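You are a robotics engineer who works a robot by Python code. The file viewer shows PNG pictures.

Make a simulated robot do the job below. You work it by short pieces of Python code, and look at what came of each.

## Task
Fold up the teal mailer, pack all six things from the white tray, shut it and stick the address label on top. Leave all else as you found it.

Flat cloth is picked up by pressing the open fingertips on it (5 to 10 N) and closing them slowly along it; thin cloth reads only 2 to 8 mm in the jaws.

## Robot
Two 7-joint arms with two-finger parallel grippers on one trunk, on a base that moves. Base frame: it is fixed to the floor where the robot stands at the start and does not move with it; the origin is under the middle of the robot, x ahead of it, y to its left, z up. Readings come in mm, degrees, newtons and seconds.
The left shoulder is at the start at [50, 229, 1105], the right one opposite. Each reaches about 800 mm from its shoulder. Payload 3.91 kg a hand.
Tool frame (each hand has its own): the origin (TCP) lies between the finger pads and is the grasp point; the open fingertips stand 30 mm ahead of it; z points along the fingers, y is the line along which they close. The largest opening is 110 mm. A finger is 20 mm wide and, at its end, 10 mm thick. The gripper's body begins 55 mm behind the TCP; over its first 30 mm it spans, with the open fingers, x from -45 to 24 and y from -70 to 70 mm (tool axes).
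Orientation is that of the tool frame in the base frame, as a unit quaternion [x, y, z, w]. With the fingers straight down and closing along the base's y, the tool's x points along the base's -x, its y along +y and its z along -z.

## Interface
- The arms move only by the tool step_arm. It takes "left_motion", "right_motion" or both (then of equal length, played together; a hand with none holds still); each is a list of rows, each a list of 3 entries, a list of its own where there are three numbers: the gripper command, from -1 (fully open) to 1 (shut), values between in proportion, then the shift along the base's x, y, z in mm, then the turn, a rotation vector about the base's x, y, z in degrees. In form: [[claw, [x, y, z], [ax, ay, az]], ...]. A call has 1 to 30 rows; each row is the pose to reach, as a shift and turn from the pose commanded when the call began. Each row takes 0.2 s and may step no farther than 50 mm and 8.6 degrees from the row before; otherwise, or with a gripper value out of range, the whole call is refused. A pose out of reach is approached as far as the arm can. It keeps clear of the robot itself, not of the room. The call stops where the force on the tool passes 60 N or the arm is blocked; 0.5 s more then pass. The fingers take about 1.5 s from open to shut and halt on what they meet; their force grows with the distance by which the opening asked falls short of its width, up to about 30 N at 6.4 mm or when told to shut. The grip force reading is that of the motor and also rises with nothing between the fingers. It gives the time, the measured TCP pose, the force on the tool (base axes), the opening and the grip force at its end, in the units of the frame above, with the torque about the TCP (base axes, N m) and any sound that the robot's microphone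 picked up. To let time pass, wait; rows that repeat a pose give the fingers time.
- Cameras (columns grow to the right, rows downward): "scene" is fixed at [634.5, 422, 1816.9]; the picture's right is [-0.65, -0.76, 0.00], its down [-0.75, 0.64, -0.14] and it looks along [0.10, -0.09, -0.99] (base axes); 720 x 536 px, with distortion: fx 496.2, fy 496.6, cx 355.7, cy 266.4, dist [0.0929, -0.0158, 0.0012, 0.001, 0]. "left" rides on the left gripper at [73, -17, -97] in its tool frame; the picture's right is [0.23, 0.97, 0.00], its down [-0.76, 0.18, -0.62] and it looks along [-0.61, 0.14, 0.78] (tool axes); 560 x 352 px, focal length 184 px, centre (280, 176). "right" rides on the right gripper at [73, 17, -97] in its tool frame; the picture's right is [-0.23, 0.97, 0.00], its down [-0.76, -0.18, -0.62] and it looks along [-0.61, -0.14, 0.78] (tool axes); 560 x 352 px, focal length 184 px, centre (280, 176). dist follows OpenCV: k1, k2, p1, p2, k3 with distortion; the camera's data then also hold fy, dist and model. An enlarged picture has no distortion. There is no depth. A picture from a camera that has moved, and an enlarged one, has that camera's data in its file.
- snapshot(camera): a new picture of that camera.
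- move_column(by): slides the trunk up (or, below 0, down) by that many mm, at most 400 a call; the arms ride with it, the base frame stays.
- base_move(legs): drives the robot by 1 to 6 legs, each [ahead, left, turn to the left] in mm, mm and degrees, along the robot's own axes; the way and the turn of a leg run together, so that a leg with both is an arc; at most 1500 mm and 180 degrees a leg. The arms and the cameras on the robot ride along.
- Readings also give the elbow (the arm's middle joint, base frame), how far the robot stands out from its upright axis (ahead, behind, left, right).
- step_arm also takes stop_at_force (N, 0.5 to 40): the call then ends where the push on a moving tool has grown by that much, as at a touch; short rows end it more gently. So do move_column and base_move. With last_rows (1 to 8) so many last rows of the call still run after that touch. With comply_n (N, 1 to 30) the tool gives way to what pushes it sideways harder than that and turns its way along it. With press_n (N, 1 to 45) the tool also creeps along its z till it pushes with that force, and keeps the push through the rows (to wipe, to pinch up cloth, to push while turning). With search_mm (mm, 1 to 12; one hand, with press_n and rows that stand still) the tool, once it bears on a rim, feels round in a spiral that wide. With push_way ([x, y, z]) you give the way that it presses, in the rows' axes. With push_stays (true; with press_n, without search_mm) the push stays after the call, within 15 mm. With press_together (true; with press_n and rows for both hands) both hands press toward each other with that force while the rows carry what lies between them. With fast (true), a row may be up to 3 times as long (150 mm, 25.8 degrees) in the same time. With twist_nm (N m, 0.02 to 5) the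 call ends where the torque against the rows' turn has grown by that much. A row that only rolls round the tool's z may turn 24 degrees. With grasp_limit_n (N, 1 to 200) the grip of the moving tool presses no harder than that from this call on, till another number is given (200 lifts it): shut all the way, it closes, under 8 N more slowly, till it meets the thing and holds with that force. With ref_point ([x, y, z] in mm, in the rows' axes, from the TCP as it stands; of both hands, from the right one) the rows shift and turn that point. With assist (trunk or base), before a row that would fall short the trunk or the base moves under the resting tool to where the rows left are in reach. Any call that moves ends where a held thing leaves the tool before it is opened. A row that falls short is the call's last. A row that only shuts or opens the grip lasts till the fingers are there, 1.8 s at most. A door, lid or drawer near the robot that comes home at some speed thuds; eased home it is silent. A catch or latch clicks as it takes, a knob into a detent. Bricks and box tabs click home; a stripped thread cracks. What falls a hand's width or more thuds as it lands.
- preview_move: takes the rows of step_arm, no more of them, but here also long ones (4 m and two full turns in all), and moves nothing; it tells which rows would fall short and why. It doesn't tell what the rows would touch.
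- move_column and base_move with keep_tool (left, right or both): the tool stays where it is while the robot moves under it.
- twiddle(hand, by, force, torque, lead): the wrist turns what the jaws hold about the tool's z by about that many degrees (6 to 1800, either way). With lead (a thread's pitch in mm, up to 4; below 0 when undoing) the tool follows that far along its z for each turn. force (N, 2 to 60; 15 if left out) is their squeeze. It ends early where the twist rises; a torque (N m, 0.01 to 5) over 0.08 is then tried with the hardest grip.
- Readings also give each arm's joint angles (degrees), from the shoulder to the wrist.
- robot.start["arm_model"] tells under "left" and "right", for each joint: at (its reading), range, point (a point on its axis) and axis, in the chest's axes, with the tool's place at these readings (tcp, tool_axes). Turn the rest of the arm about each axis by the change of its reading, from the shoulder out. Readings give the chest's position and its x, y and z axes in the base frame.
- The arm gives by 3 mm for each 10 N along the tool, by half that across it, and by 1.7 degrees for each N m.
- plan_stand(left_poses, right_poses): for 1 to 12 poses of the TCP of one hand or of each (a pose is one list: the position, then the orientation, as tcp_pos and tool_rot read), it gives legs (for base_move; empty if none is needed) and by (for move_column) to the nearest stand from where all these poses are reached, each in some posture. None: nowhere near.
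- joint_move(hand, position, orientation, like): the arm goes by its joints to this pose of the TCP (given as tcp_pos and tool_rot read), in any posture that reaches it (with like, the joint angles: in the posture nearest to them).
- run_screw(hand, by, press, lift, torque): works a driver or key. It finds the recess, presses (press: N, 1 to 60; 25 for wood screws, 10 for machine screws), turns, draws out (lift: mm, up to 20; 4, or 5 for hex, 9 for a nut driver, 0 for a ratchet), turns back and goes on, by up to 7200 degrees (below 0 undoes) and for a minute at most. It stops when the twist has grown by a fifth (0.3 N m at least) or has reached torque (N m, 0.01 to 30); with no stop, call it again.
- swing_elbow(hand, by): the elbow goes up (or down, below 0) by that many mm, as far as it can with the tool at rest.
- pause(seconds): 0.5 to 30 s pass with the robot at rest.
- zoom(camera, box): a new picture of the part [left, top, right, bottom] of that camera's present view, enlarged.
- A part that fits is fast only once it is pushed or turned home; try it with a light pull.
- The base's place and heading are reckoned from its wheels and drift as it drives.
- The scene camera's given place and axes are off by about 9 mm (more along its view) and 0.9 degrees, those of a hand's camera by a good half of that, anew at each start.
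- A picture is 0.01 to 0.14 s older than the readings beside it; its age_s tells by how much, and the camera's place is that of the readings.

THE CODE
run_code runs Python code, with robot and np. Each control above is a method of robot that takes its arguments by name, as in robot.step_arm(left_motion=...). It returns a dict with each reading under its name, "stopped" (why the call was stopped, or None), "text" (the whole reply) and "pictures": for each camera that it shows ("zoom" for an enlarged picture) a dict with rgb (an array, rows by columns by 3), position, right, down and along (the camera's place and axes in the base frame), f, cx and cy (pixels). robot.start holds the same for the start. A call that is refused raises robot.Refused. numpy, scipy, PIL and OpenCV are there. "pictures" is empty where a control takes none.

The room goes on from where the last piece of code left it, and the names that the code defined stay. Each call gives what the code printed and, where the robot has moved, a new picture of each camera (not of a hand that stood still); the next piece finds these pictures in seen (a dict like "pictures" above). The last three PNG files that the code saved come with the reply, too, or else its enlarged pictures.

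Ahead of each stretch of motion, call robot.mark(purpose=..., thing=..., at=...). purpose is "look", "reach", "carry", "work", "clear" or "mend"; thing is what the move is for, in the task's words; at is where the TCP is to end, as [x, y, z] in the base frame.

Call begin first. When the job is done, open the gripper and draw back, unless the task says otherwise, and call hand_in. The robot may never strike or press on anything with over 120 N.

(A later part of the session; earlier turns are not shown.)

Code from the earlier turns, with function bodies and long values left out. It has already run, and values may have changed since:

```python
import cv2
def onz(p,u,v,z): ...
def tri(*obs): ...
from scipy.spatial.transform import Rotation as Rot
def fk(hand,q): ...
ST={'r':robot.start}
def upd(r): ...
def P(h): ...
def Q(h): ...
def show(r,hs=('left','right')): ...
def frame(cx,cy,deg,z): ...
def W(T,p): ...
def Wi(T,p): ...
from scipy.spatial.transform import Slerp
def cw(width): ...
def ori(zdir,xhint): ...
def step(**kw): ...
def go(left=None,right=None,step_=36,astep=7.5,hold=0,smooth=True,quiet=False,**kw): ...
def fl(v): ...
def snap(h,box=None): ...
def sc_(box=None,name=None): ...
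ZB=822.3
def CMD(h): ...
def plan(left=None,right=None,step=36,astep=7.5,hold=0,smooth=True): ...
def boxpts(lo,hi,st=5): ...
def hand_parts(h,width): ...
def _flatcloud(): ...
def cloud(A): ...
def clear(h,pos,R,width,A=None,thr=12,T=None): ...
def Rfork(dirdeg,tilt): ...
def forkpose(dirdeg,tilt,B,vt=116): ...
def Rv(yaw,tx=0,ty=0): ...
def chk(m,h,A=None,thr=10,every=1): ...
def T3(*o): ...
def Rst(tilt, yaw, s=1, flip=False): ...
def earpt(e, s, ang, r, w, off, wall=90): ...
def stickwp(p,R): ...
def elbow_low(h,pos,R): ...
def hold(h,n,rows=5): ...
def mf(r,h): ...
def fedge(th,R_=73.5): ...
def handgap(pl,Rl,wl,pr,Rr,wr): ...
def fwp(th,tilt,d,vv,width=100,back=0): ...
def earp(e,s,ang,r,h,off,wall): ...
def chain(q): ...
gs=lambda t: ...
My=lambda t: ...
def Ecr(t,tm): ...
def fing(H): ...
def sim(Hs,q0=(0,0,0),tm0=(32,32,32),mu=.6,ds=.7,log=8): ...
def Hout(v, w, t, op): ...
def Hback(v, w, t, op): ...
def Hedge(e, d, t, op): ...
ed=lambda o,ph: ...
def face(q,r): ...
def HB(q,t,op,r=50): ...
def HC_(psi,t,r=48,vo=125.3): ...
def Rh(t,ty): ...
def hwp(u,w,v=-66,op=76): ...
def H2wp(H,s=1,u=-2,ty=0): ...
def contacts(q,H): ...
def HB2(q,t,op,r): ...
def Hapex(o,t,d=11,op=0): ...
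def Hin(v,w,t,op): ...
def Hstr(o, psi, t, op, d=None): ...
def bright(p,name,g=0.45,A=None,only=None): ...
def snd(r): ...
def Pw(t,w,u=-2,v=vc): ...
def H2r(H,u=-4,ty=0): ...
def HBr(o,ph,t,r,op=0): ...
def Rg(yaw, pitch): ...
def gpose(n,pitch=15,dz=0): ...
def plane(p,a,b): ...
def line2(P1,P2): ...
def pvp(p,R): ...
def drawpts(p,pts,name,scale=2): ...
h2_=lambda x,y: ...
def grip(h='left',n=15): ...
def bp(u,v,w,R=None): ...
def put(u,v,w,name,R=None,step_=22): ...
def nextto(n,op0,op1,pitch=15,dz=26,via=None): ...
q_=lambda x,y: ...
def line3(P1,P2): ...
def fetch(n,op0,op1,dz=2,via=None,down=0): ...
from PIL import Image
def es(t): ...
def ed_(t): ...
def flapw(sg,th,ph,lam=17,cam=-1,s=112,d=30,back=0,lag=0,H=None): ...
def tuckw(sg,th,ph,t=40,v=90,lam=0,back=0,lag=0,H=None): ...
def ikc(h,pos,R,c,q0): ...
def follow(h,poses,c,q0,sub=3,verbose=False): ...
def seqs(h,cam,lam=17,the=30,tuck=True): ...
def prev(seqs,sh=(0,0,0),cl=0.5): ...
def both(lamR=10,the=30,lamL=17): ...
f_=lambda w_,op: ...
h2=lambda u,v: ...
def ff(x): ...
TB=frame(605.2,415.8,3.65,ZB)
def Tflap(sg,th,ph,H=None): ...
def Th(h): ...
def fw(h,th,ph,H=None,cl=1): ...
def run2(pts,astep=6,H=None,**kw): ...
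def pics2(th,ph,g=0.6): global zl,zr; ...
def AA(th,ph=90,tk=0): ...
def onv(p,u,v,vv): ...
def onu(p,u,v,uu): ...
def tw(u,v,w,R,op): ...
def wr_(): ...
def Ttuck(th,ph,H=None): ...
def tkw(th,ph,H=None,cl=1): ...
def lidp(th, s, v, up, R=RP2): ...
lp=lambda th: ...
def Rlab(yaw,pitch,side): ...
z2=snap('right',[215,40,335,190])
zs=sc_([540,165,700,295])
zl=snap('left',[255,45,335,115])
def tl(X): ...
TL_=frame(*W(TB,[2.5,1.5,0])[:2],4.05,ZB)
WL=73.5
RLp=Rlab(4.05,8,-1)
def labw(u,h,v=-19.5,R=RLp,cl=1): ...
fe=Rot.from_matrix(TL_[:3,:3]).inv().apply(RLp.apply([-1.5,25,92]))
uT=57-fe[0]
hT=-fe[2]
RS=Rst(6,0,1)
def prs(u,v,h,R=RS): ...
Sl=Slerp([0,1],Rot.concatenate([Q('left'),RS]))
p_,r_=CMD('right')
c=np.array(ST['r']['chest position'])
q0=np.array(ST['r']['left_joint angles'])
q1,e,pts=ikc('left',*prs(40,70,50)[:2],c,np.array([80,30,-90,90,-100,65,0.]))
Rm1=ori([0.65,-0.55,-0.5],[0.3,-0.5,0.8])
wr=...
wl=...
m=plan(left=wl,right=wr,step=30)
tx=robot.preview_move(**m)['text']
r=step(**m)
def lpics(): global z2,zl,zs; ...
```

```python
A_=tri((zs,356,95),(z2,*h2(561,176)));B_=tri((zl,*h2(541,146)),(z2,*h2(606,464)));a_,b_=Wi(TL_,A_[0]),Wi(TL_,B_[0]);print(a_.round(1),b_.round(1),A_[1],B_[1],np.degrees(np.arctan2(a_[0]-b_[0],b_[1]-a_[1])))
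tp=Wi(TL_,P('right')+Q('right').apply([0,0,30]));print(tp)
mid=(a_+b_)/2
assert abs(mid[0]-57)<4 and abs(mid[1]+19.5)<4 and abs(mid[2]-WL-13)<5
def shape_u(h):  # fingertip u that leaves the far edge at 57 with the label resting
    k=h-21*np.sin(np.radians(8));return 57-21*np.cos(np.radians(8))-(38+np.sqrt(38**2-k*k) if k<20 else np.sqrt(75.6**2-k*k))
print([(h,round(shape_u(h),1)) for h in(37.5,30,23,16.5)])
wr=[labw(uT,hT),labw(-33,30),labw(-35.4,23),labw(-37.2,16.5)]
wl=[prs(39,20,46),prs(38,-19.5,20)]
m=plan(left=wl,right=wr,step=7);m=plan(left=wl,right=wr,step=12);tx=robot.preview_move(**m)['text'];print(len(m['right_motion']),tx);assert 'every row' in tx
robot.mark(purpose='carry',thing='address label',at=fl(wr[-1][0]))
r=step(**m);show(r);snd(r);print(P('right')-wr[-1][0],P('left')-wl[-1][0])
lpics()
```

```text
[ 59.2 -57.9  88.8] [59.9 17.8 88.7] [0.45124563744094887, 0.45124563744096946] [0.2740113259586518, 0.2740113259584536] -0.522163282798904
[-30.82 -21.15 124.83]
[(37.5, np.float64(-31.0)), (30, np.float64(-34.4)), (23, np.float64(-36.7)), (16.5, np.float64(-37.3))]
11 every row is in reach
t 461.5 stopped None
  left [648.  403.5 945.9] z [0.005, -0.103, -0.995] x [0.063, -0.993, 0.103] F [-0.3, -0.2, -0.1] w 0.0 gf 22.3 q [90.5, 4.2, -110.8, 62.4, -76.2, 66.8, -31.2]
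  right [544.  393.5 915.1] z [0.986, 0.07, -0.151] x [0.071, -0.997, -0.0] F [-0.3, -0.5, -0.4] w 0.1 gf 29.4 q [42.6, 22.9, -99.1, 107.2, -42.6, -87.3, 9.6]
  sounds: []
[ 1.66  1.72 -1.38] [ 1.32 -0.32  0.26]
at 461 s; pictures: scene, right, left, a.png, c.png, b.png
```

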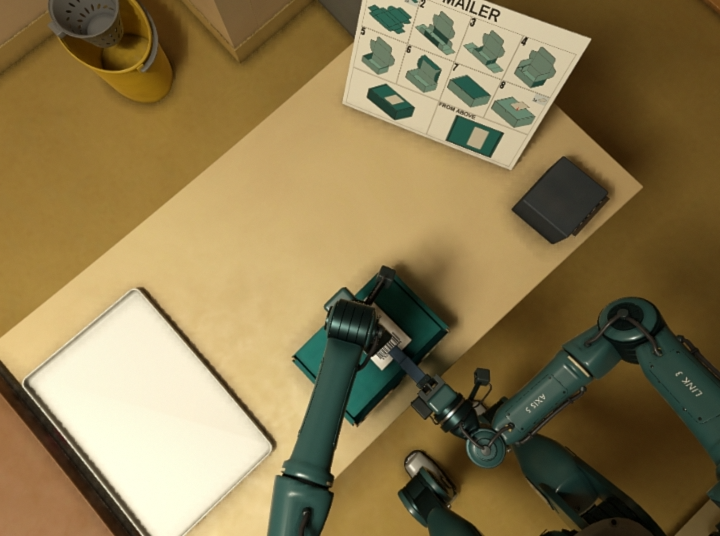

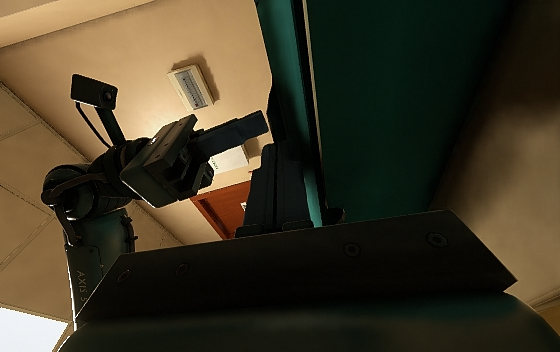

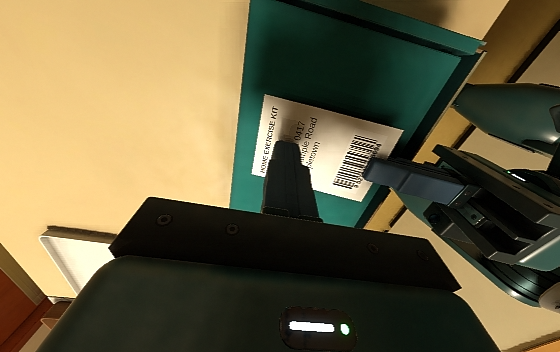

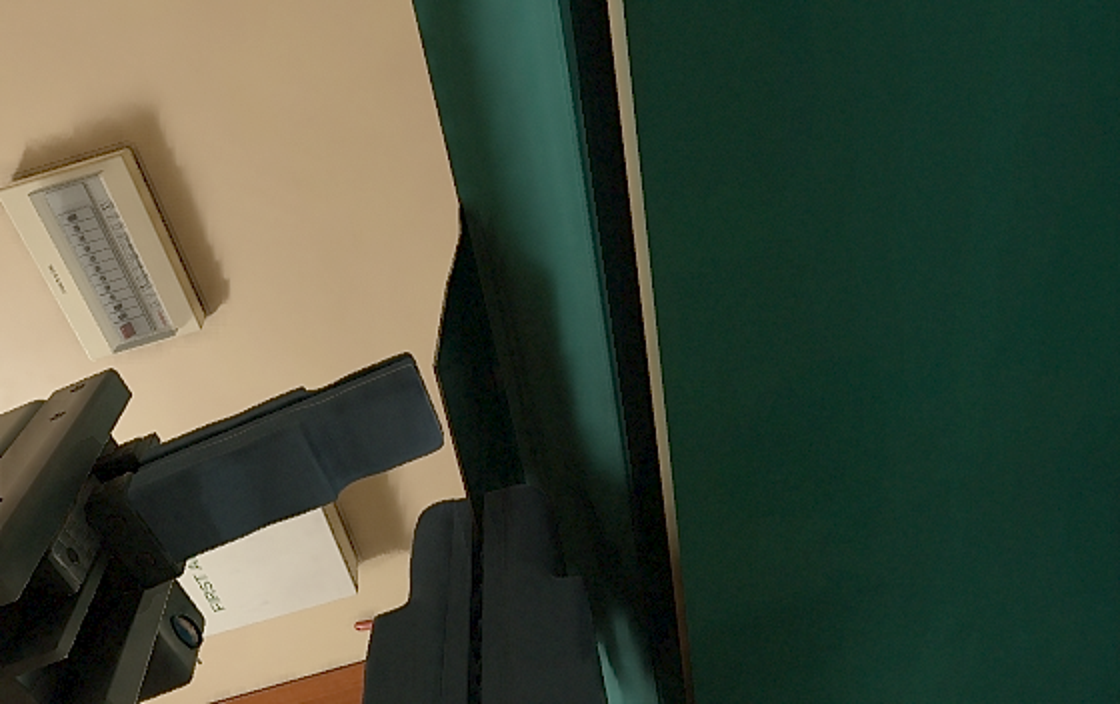

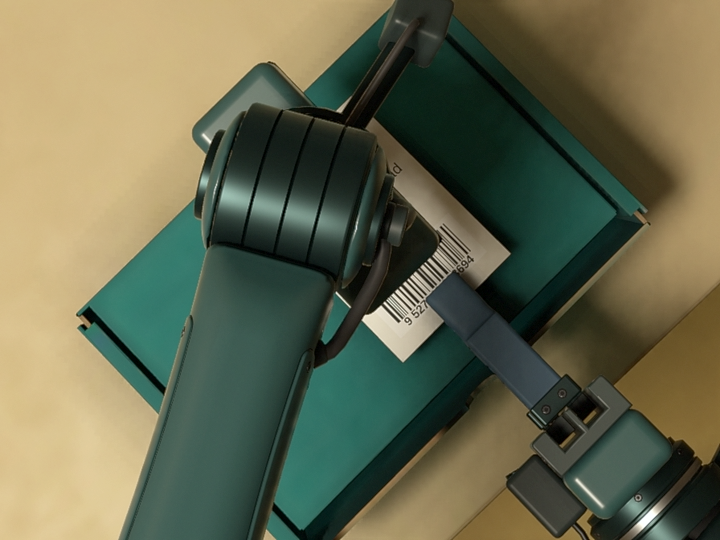

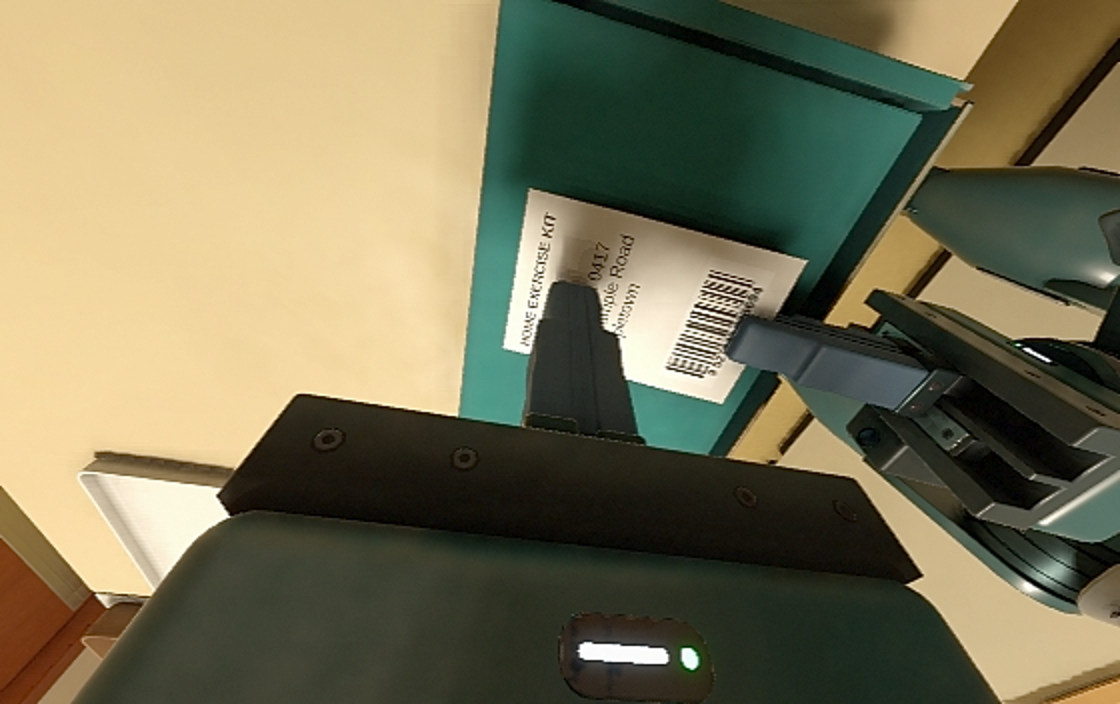

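```python
robot.mark(purpose='work',thing='address label',at=fl(prs(37,-19.5,0)[0]))
r=go(left=[prs(37,-19.5,2.5)],step_=8,quiet=True);show(r,['left'])
r=hold('left',9,rows=4);show(r);snd(r);print(Wi(TL_,P('left')+Q('left').apply([0,0,30])));print(r['text'][-600:])
lpics()
```

```text
t 462.7 stopped None
  left [644.8 404.4 928.4] z [0.005, -0.103, -0.995] x [0.063, -0.993, 0.103] F [-0.2, 0.5, 0.4] w 0.0 gf 22.5 q [88.7, 4.0, -111.5, 61.9, -77.2, 65.3, -31.1]
t 463.9 stopped None
  left [646.2 403.7 926.2] z [0.005, -0.103, -0.995] x [0.065, -0.993, 0.103] F [-2.3, 1.4, 8.1] w 0.0 gf 22.1 q [88.4, 3.8, -111.6, 61.5, -77.3, 65.2, -31.2]
  right [544.5 393.4 914.9] z [0.986, 0.07, -0.151] x [0.071, -0.997, -0.0] F [4.7, 0.5, -1.4] w 0.2 gf 30.1 q [42.6, 22.9, -99.1, 107.1, -42.5, -87.2, 9.6]
  sounds: []
[ 37.46 -19.54  74.06]
 0.444, -0.477]
right_force: [4.7, 0.5, -1.4]
right_mean force: [2.76, 0.15, -0.88]
right_wrist_torque: [0.01, 0.05, 0.0]
right_grip_width: 0.2
right_gripper_force: 30.1
right_joint angles: [42.6, 22.9, -99.1, 107.1, -42.5, -87.2, 9.6]
right_elbow: [357.9, 87.1, 1008.5]
left joints allow a turn about the tool's z of: [140.0, -210.0]
trunk travel left (down, up): [-449.0, 54.0]
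robot x, y, heading: [113.6, 416.6, -0.1]
stands out: [591.0, 295.0, 303.0, 389.0]
chest position: [110.3, 416.6, 1229.4]
chest axes: [[1.0, 0.002, 0.0004], [-0.002, 1.0, -0.0002], [-0.0004, 0.0002, 1.0]]
stops so far: 1
at 464 s; pictures: scene, left, a.png, c.png, b.png
```

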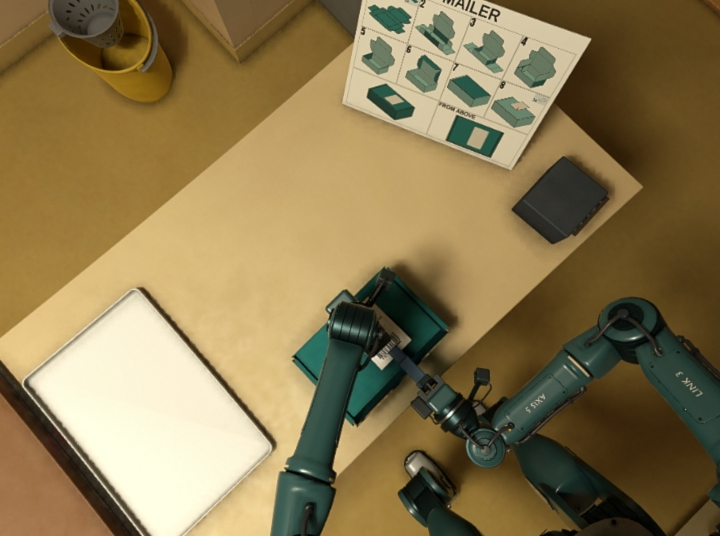

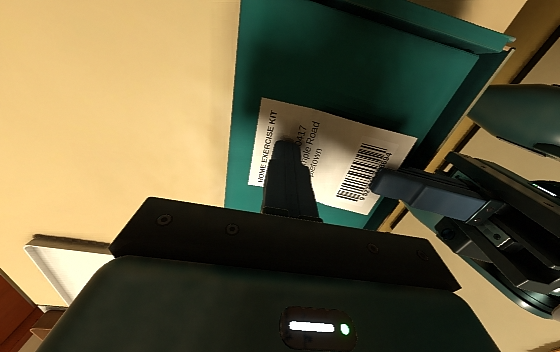

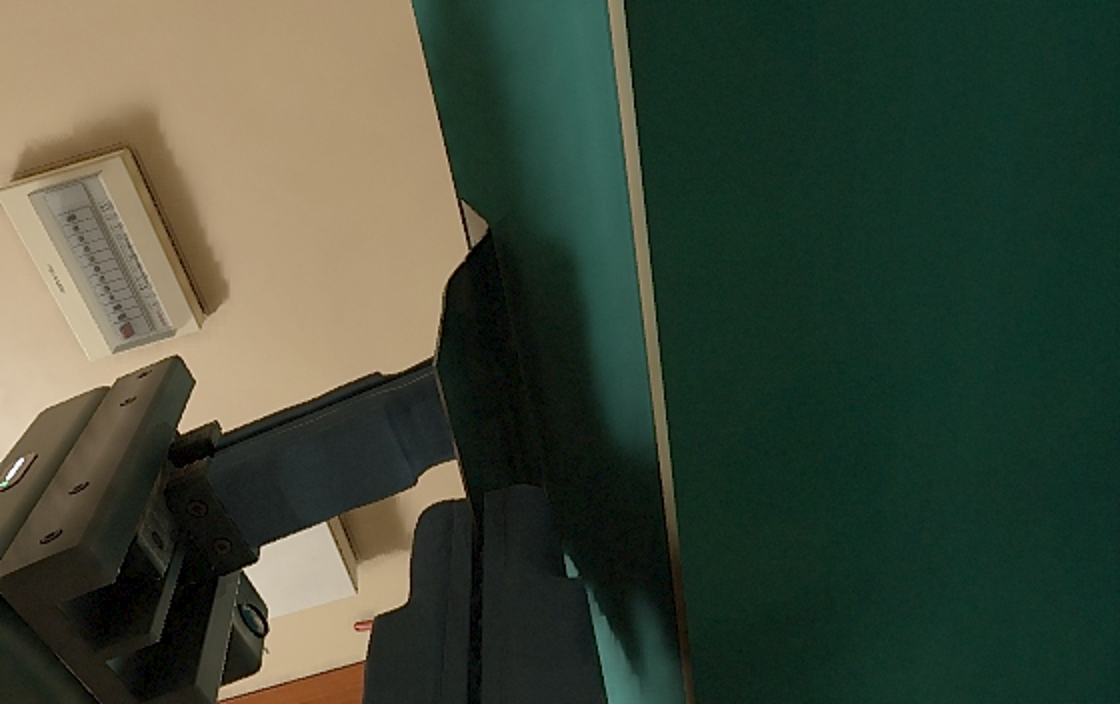

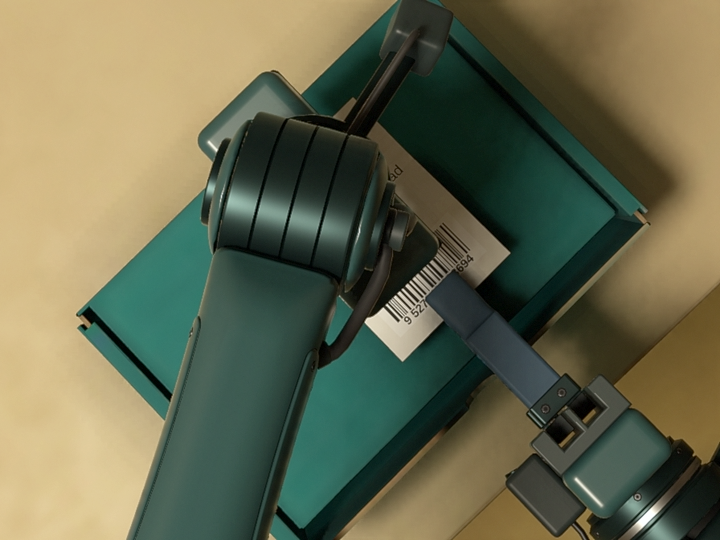

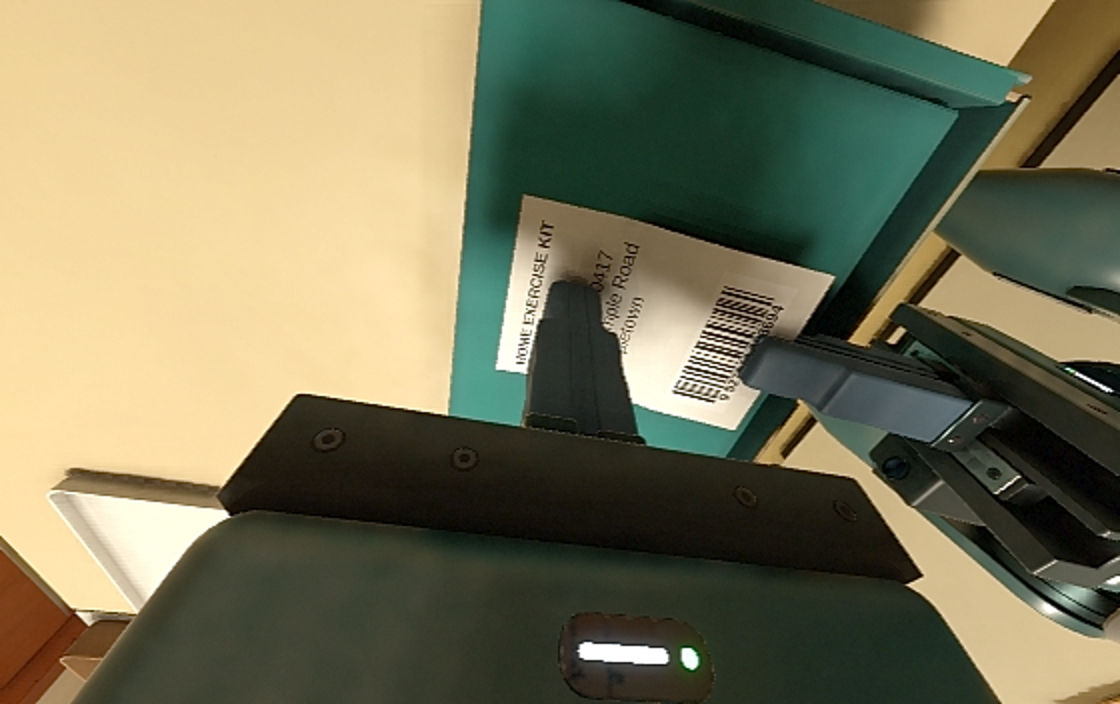

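```python
p0=P('right');R0=Q('right');bk=-np.array([np.cos(np.radians(4.05)),np.sin(np.radians(4.05)),0])
robot.mark(purpose='clear',thing='address label',at=fl(p0+bk*62+[0,0,8]))
r=step(right_motion=[[cw(4),[0.6,0,1],[0,0,0]],[cw(9),[0.6,0,3],[0,0,0]],[cw(9),[0.6,0,3.5],[0,0,0]]]);show(r)
r=go(right=[(p0+bk*24+[0,0,4],R0,cw(9)),(p0+bk*62+[0,0,8],R0,cw(9))],step_=13,quiet=True);show(r);snd(r)
lpics()
```

```text
t 465.3 stopped None
  left [646.2 403.7 926.1] z [0.008, -0.106, -0.994] x [0.065, -0.992, 0.106] F [-1.9, 1.6, 9.4] w 0.0 gf 22.5 q [88.4, 3.7, -111.6, 61.4, -77.4, 65.1, -31.2]
  right [543.3 392.7 918.9] z [0.986, 0.07, -0.149] x [0.071, -0.997, 0.002] F [-0.4, -0.4, 0.6] w 8.3 gf 0.1 q [42.7, 23.0, -98.8, 107.7, -42.3, -87.4, 9.1]
t 467.0 stopped None
  left [646.2 403.7 926.1] z [0.008, -0.106, -0.994] x [0.065, -0.992, 0.106] F [-2.6, 1.9, 9.9] w 0.0 gf 21.9 q [88.3, 3.7, -111.6, 61.4, -77.4, 65.1, -31.2]
  right [482.4 389.3 922.6] z [0.986, 0.07, -0.149] x [0.071, -0.997, 0.002] F [-0.1, -0.6, 0.1] w 8.3 gf 0.0 q [38.5, 23.7, -103.1, 115.1, -48.2, -95.5, 6.7]
  sounds: []
at 467 s; pictures: scene, right, a.png, c.png, b.png
```

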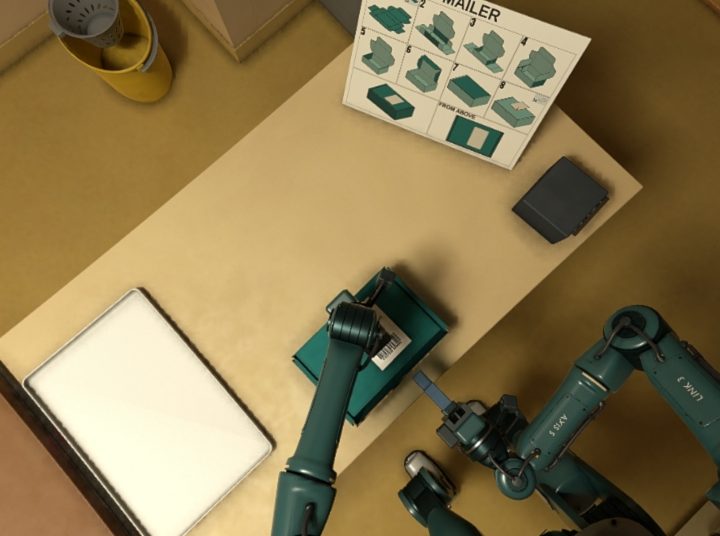

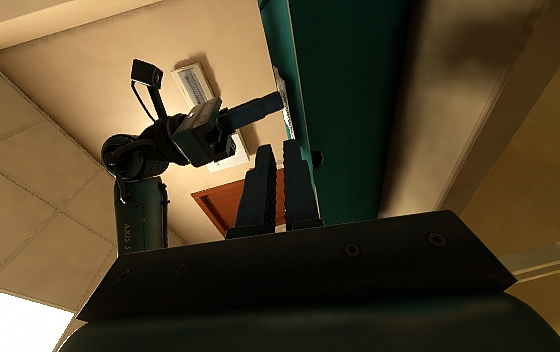

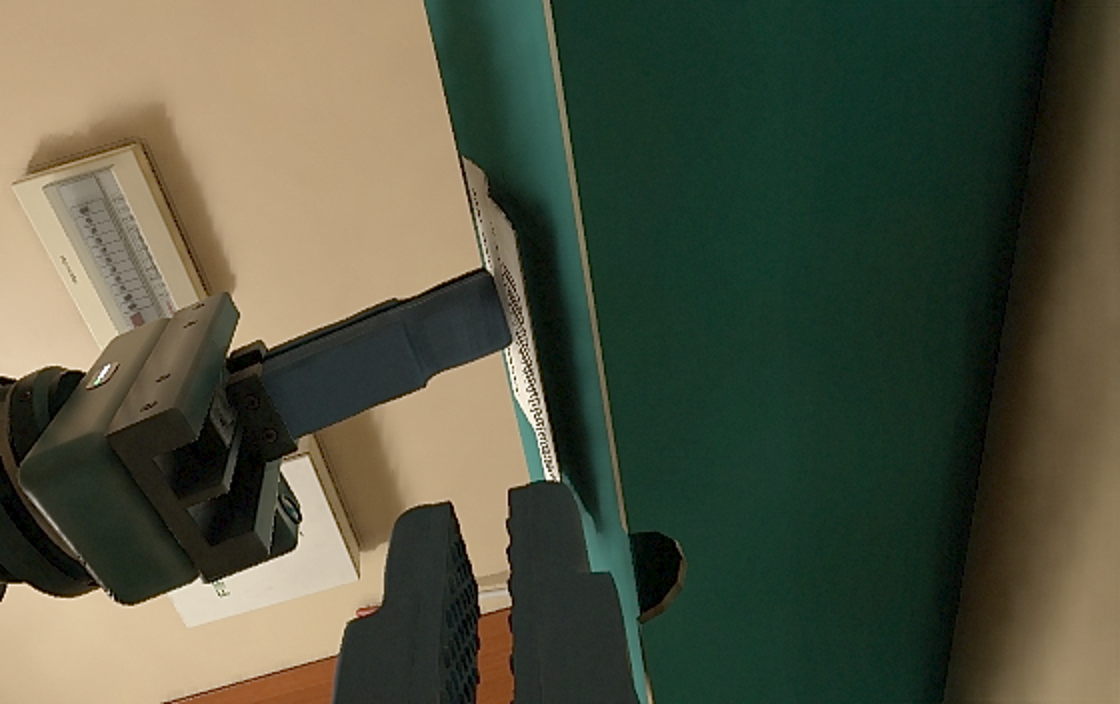

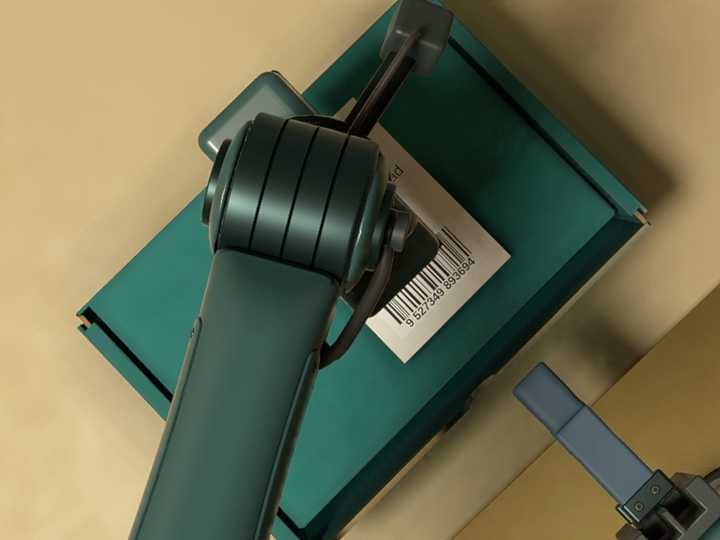

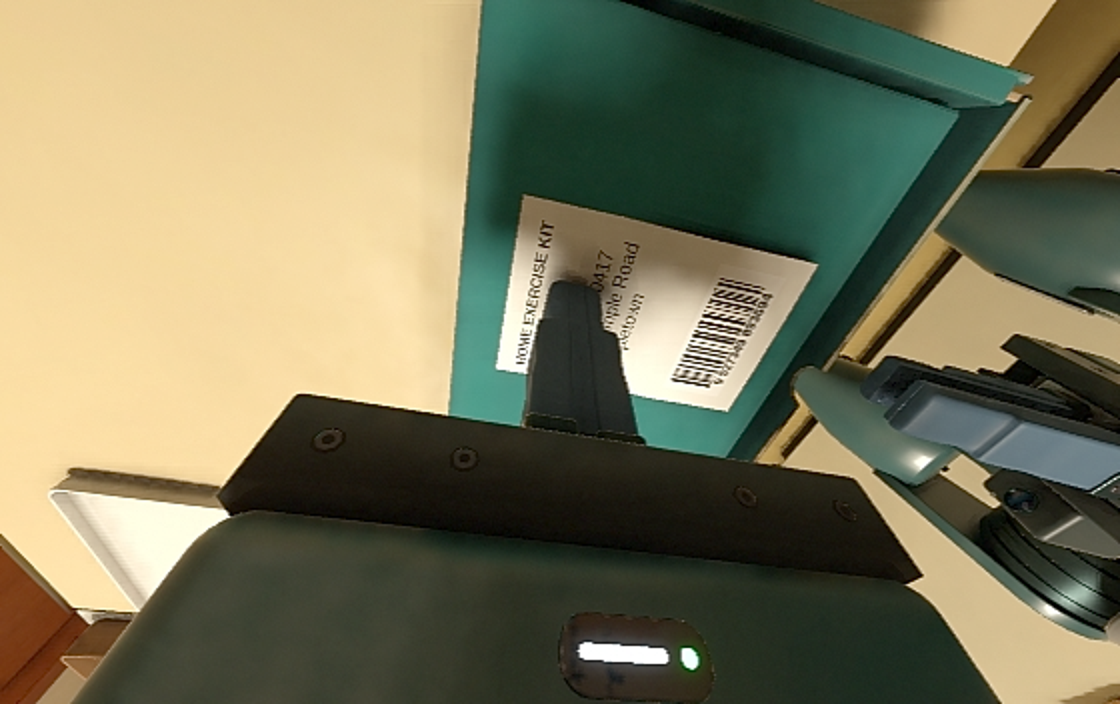

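```python
def pat(u0,u1,h1,N=10):
    robot.mark(purpose='work',thing='address label',at=fl(prs(u1,-19.5,h1)[0]))
    r=go(left=[prs(u0-2,-19.5,7),prs((u0+u1)/2,-19.5,12),prs(u1+2,-19.5,8),prs(u1,-19.5,h1+1.5)],step_=12,quiet=True);print(r['stopped'],r['left_force'])
    r=step(left_motion=[[1,[0,0,0],[0,0,0]]]*5,press_n=N,push_way=[0,0,-1]);print(r['stopped'],r['left_force'],mf(r,'left'),Wi(TL_,P('left')+Q('left').apply([0,0,30])).round(1),r['time']);snd(r)
pat(37.5,2,-0.5)
z2=snap('right',[225,30,345,190]);Image.fromarray((255*(z2['rgb']/255.)**0.6).astype(np.uint8)).resize((1120,704),Image.BICUBIC).save('a0.png')
pat(2,-36,-2)
z2=snap('right',[225,30,345,190]);Image.fromarray((255*(z2['rgb']/255.)**0.6).astype(np.uint8)).resize((1120,704),Image.BICUBIC).save('a.png')
zl=snap('left');Image.fromarray((255*(zl['rgb']/255.)**0.7).astype(np.uint8)).resize((1120,704),Image.BICUBIC).save('b.png')
```

```text
None [-1.1, -0.7, 1.8]
None [-2.3, 1.3, 10.1] [-1.77, 1.45, 8.61] [  0.8 -18.8  72.8] 469.7
  sounds: []
None [0.6, 1.3, 1.5]
None [-0.5, 1.2, 10.1] [-0.57, 1.75, 8.64] [-36.7 -17.2  70.9] 472.6
  sounds: []
at 473 s; pictures: scene, left, a0.png, a.png, b.png
```

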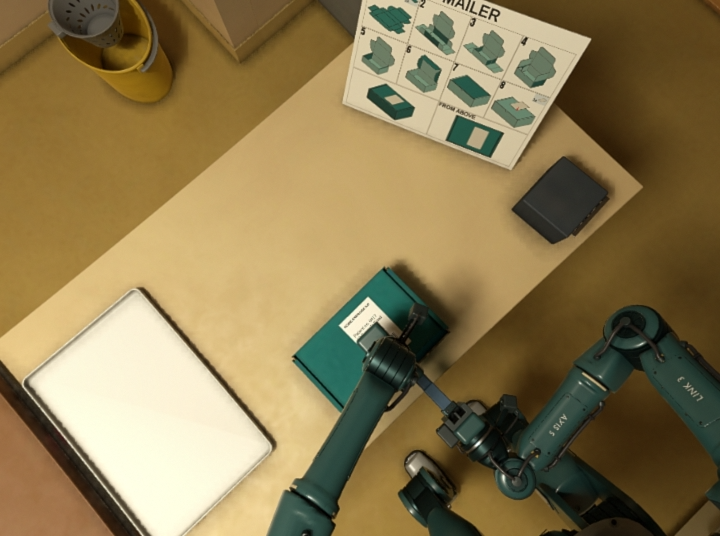

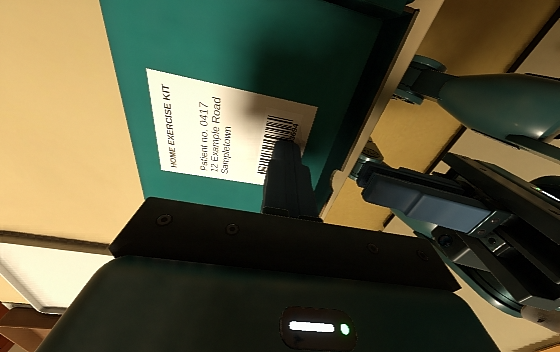

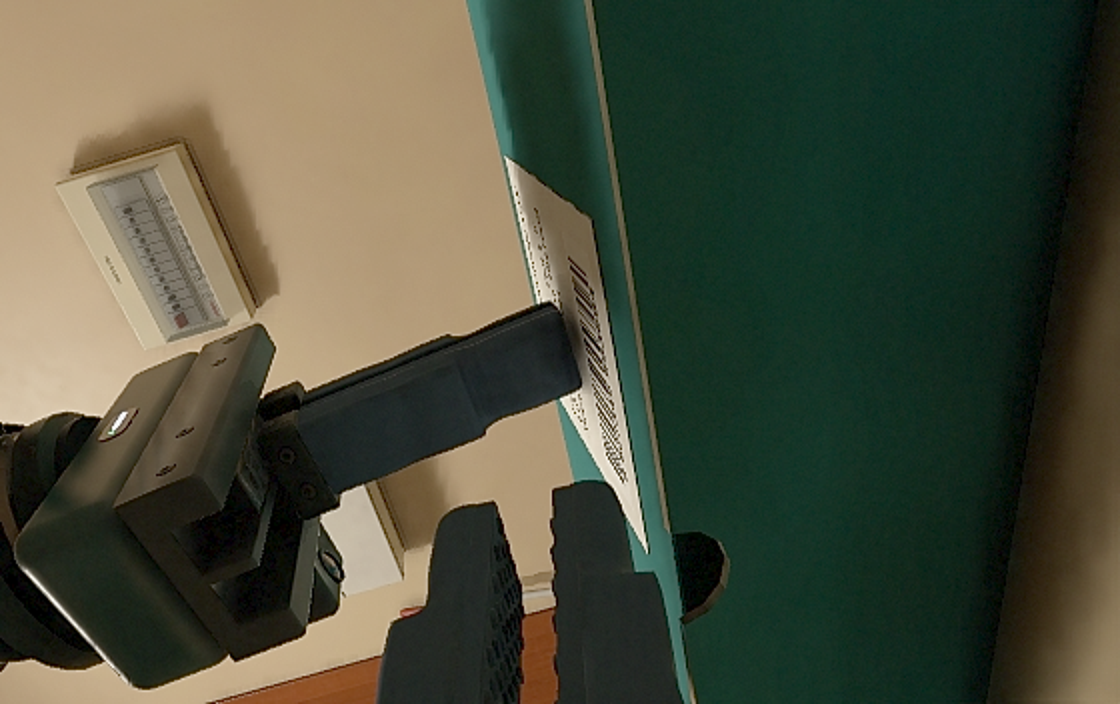

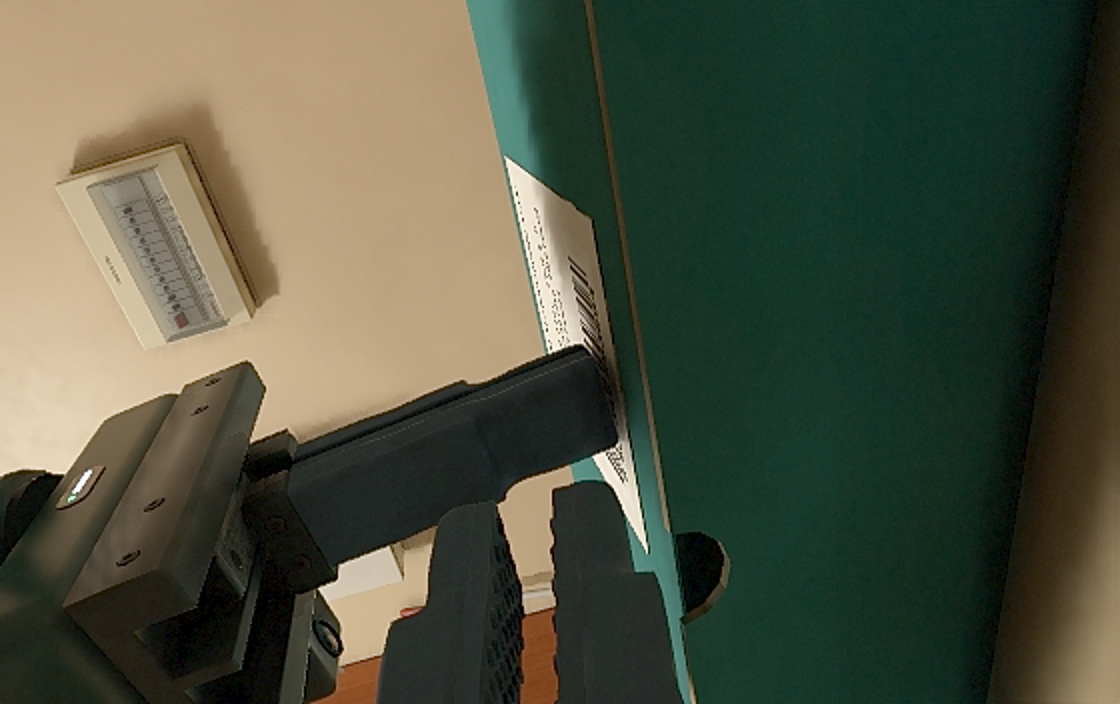

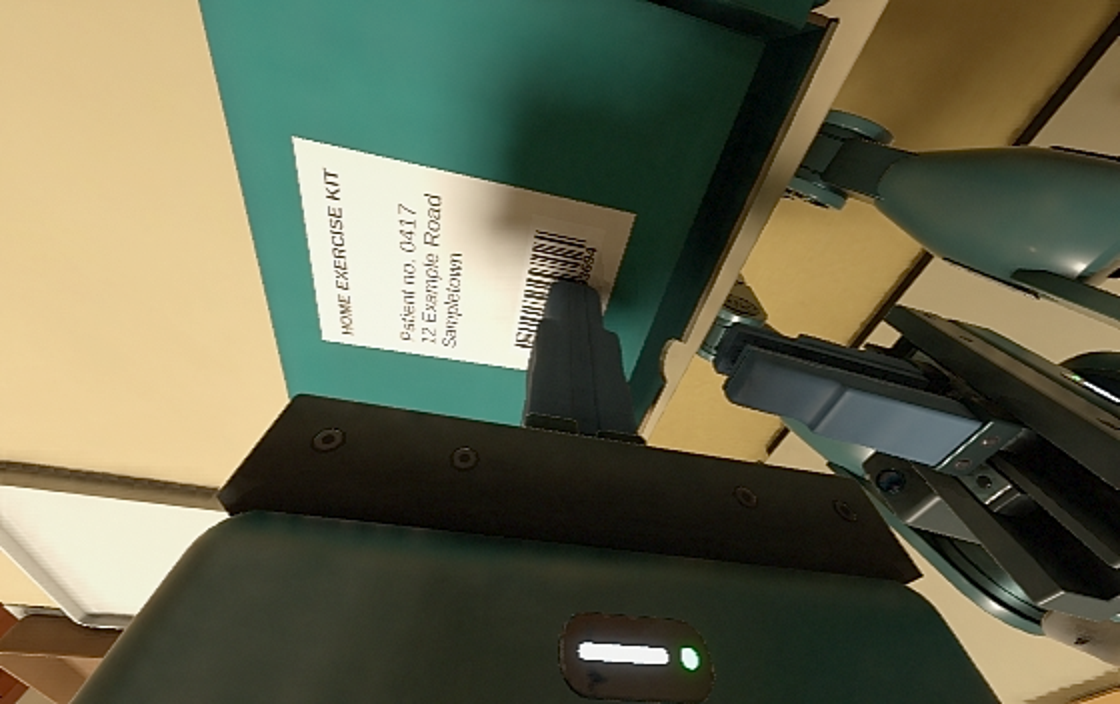

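```python
pl_=P('left');Rl_=Q('left')
wl=[(pl_+[0,2,30],Rl_,1),(np.array([555,500,985.]),Rl_,0.2),(np.array([535,660,1000.]),Rl_,-1)]
wr=[(P('right')+[-10,-25,6],Rlab(8,9,-1),cw(14)),(np.array([462,280,938.]),Rlab(20,11,-1),cw(55)),(np.array([450,170,945.]),Rlab(27,12,-1),-1)]
m=plan(left=wl,right=wr,step=30);chk(m,'left',thr=10);chk(m,'right',thr=10);tx=robot.preview_move(**m)['text'];print(len(m['right_motion']),tx);assert 'every row' in tx
robot.mark(purpose='clear',thing='teal mailer',at=fl(wl[-1][0]))
r=step(**m);show(r);snd(r)
zs=sc_([280,255,465,440]);Image.fromarray((255*(zs['rgb']/255.)**0.7).astype(np.uint8)).resize((1440,1080),Image.BICUBIC).save('c.png')
zr=snap('right');Image.fromarray((255*(zr['rgb']/255.)**0.6).astype(np.uint8)).resize((1120,704),Image.BICUBIC).save('a.png')
zl=snap('left');Image.fromarray((255*(zl['rgb']/255.)**0.7).astype(np.uint8)).resize((1120,704),Image.BICUBIC).save('b.png')
```

```text
row 0 wrist-chest:0
  row 1 wrist-chest:0
  row 2 wrist-chest:0
  row 3 wrist-chest:0
  row 4 wrist-chest:0
  row 5 wrist-chest:0
12 every row is in reach
t 475.9 stopped None
  left [535.5 658.6 998.9] z [0.003, -0.096, -0.995] x [0.065, -0.993, 0.096] F [-1.0, 0.2, -0.4] w 109.5 gf 0.0 q [105.0, 56.1, -116.9, 111.2, -83.8, 69.3, -34.8]
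  right [447.9 168.6 946.1] z [0.872, 0.443, -0.206] x [0.452, -0.892, -0.005] F [-0.3, -0.2, 0.1] w 110.0 gf 0.0 q [52.5, 83.0, -117.8, 130.2, -80.2, -47.9, 44.4]
  sounds: []
at 476 s; pictures: scene, right, left, c.png, a.png, b.png
```

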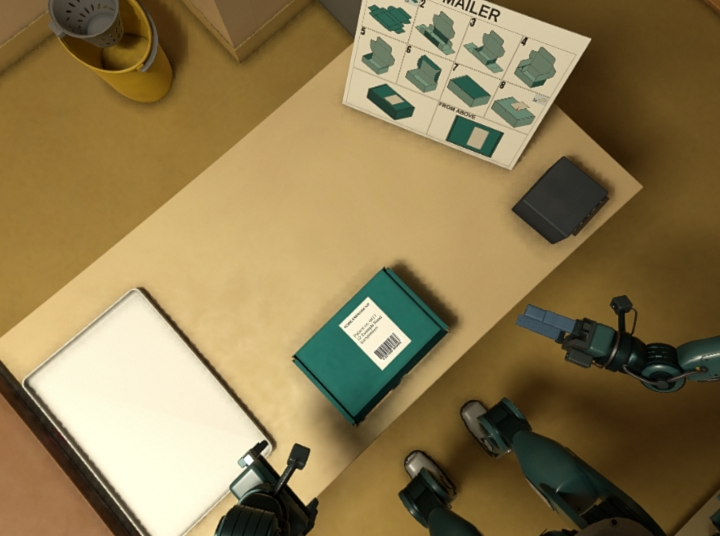

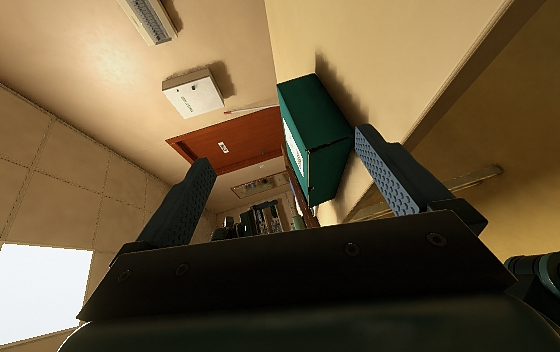

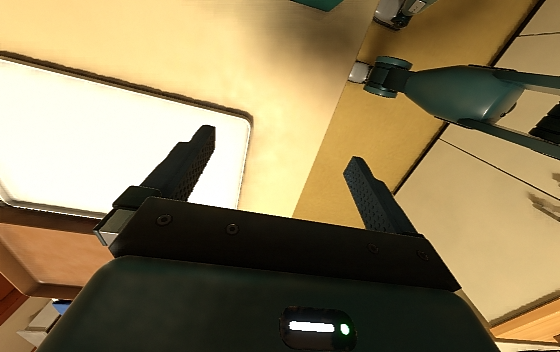

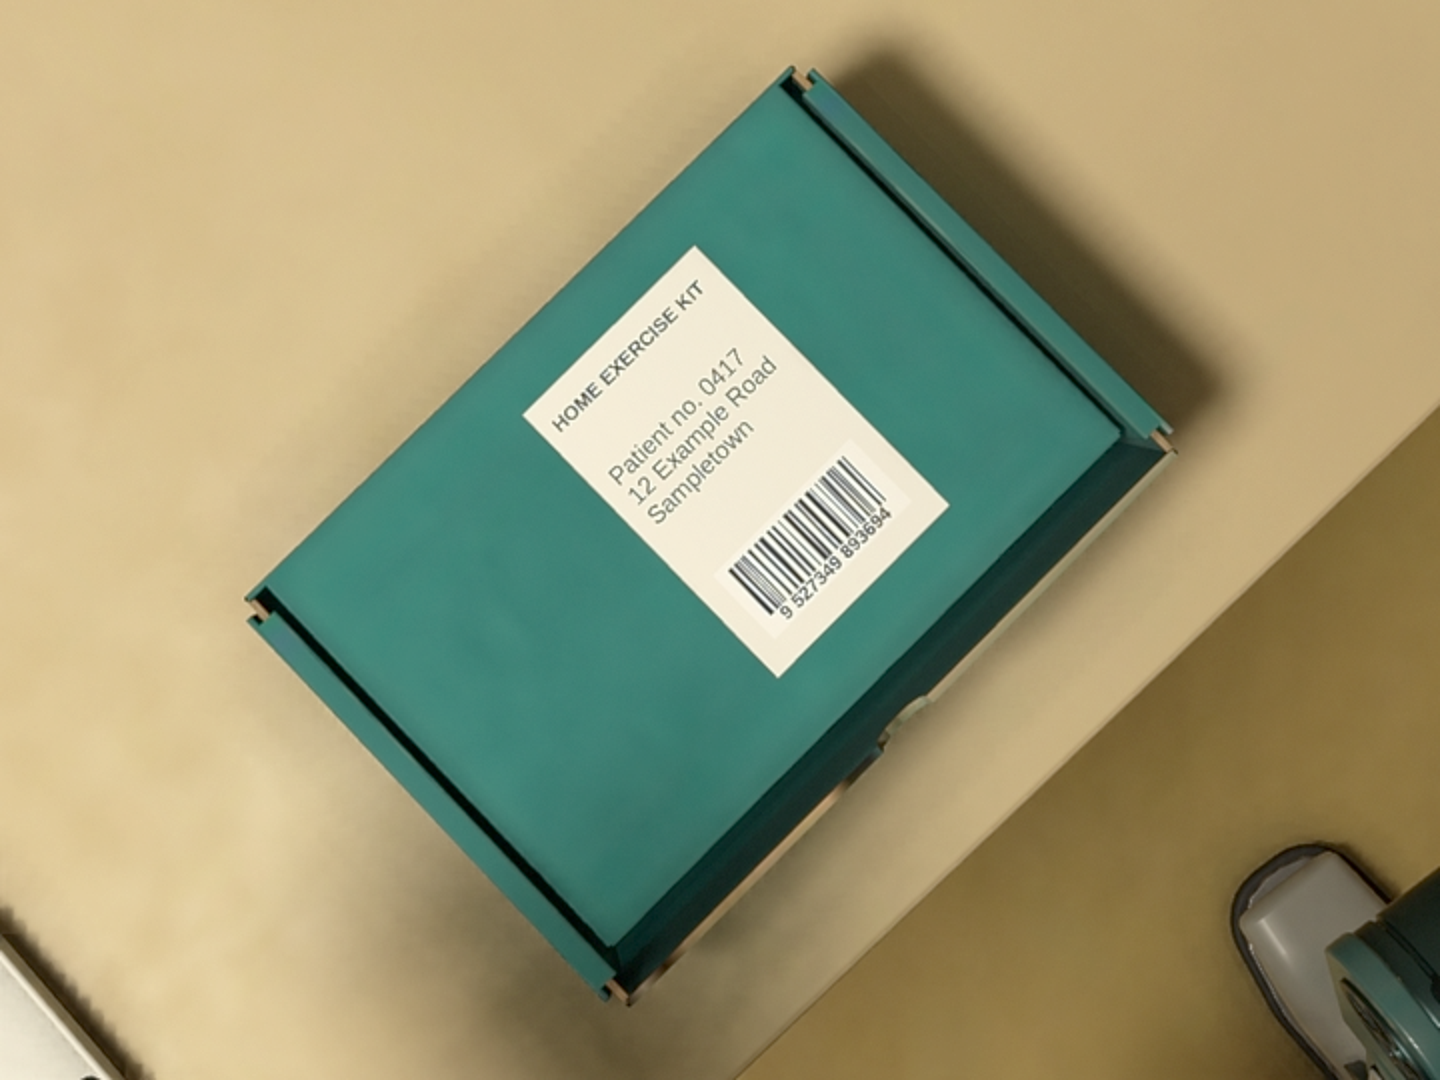

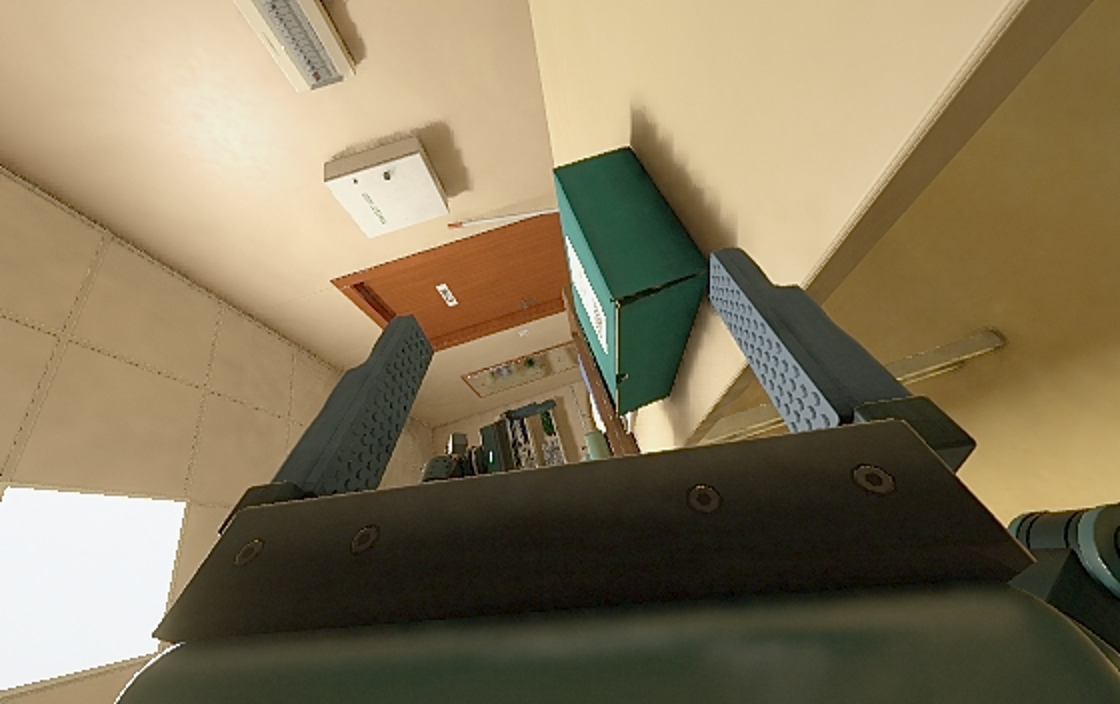

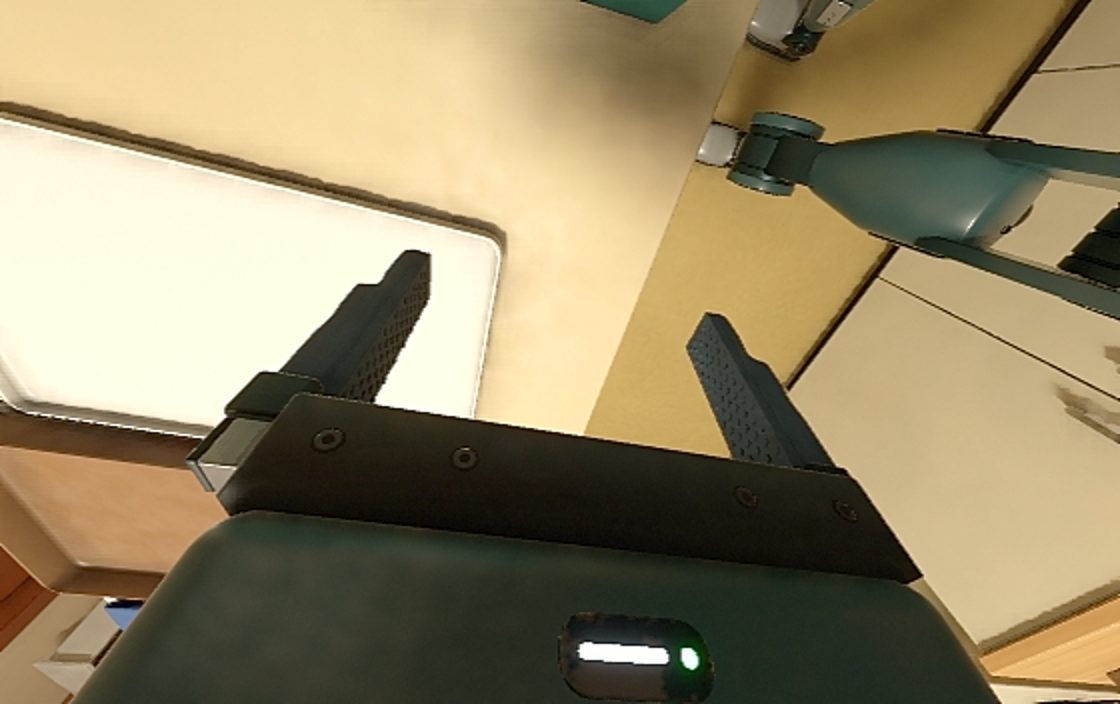

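```python
z0=sc_([280,255,465,440])
r=robot.pause(seconds=5);upd(r);snd(r)
z1=sc_([280,255,465,440]);g0,g1=[cv2.GaussianBlur(cv2.cvtColor(z['rgb'],cv2.COLOR_RGB2GRAY).astype(np.float32),(0,0),1.2)[20:510,110:600] for z in(z0,z1)]
print('shift px',cv2.phaseCorrelate(g0,g1),'max diff',np.abs(g0/g0.mean()-g1/g1.mean()).max())
L=[Wi(TL_,onz(z1,*h2(*q),822.3+72)).round(1) for q in[(523,414),(695,246),(949,505),(778,677)]];print('label',L,np.mean(L,0))
print('lid front',Wi(TL_,onz(z1,*h2(1120,432),822.3+69)).round(1),'front wall',Wi(TL_,onz(z1,*h2(1172,452),822.3+72)).round(1))
zr=snap('right',[265,65,375,215]);Image.fromarray(np.rot90((255*(zr['rgb']/255.)**0.6).astype(np.uint8),-1)).resize((704,1120),Image.BICUBIC).save('a.png')
s0=robot.start['pictures']['scene']['rgb'];s1=sc_()['rgb'];Image.fromarray(np.hstack([s0,s1])).save('cmp.png')
```

```text
sounds: []
shift px ((-0.0015529014688979714, 0.0007599630150991743), 0.9936372740859986) max diff 0.014788151
label [array([60.4, 18.3, 72. ]), array([ 60.3, -57.8,  72. ]), array([-53.6, -57.7,  72. ]), array([-53.7,  18.1,  72. ])] [  3.35 -19.77  72.  ]
lid front [ -75.5 -112.9   69. ] front wall [ -91.  -119.7   72. ]
at 481 s; pictures: scene, a.png, cmp.png
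```

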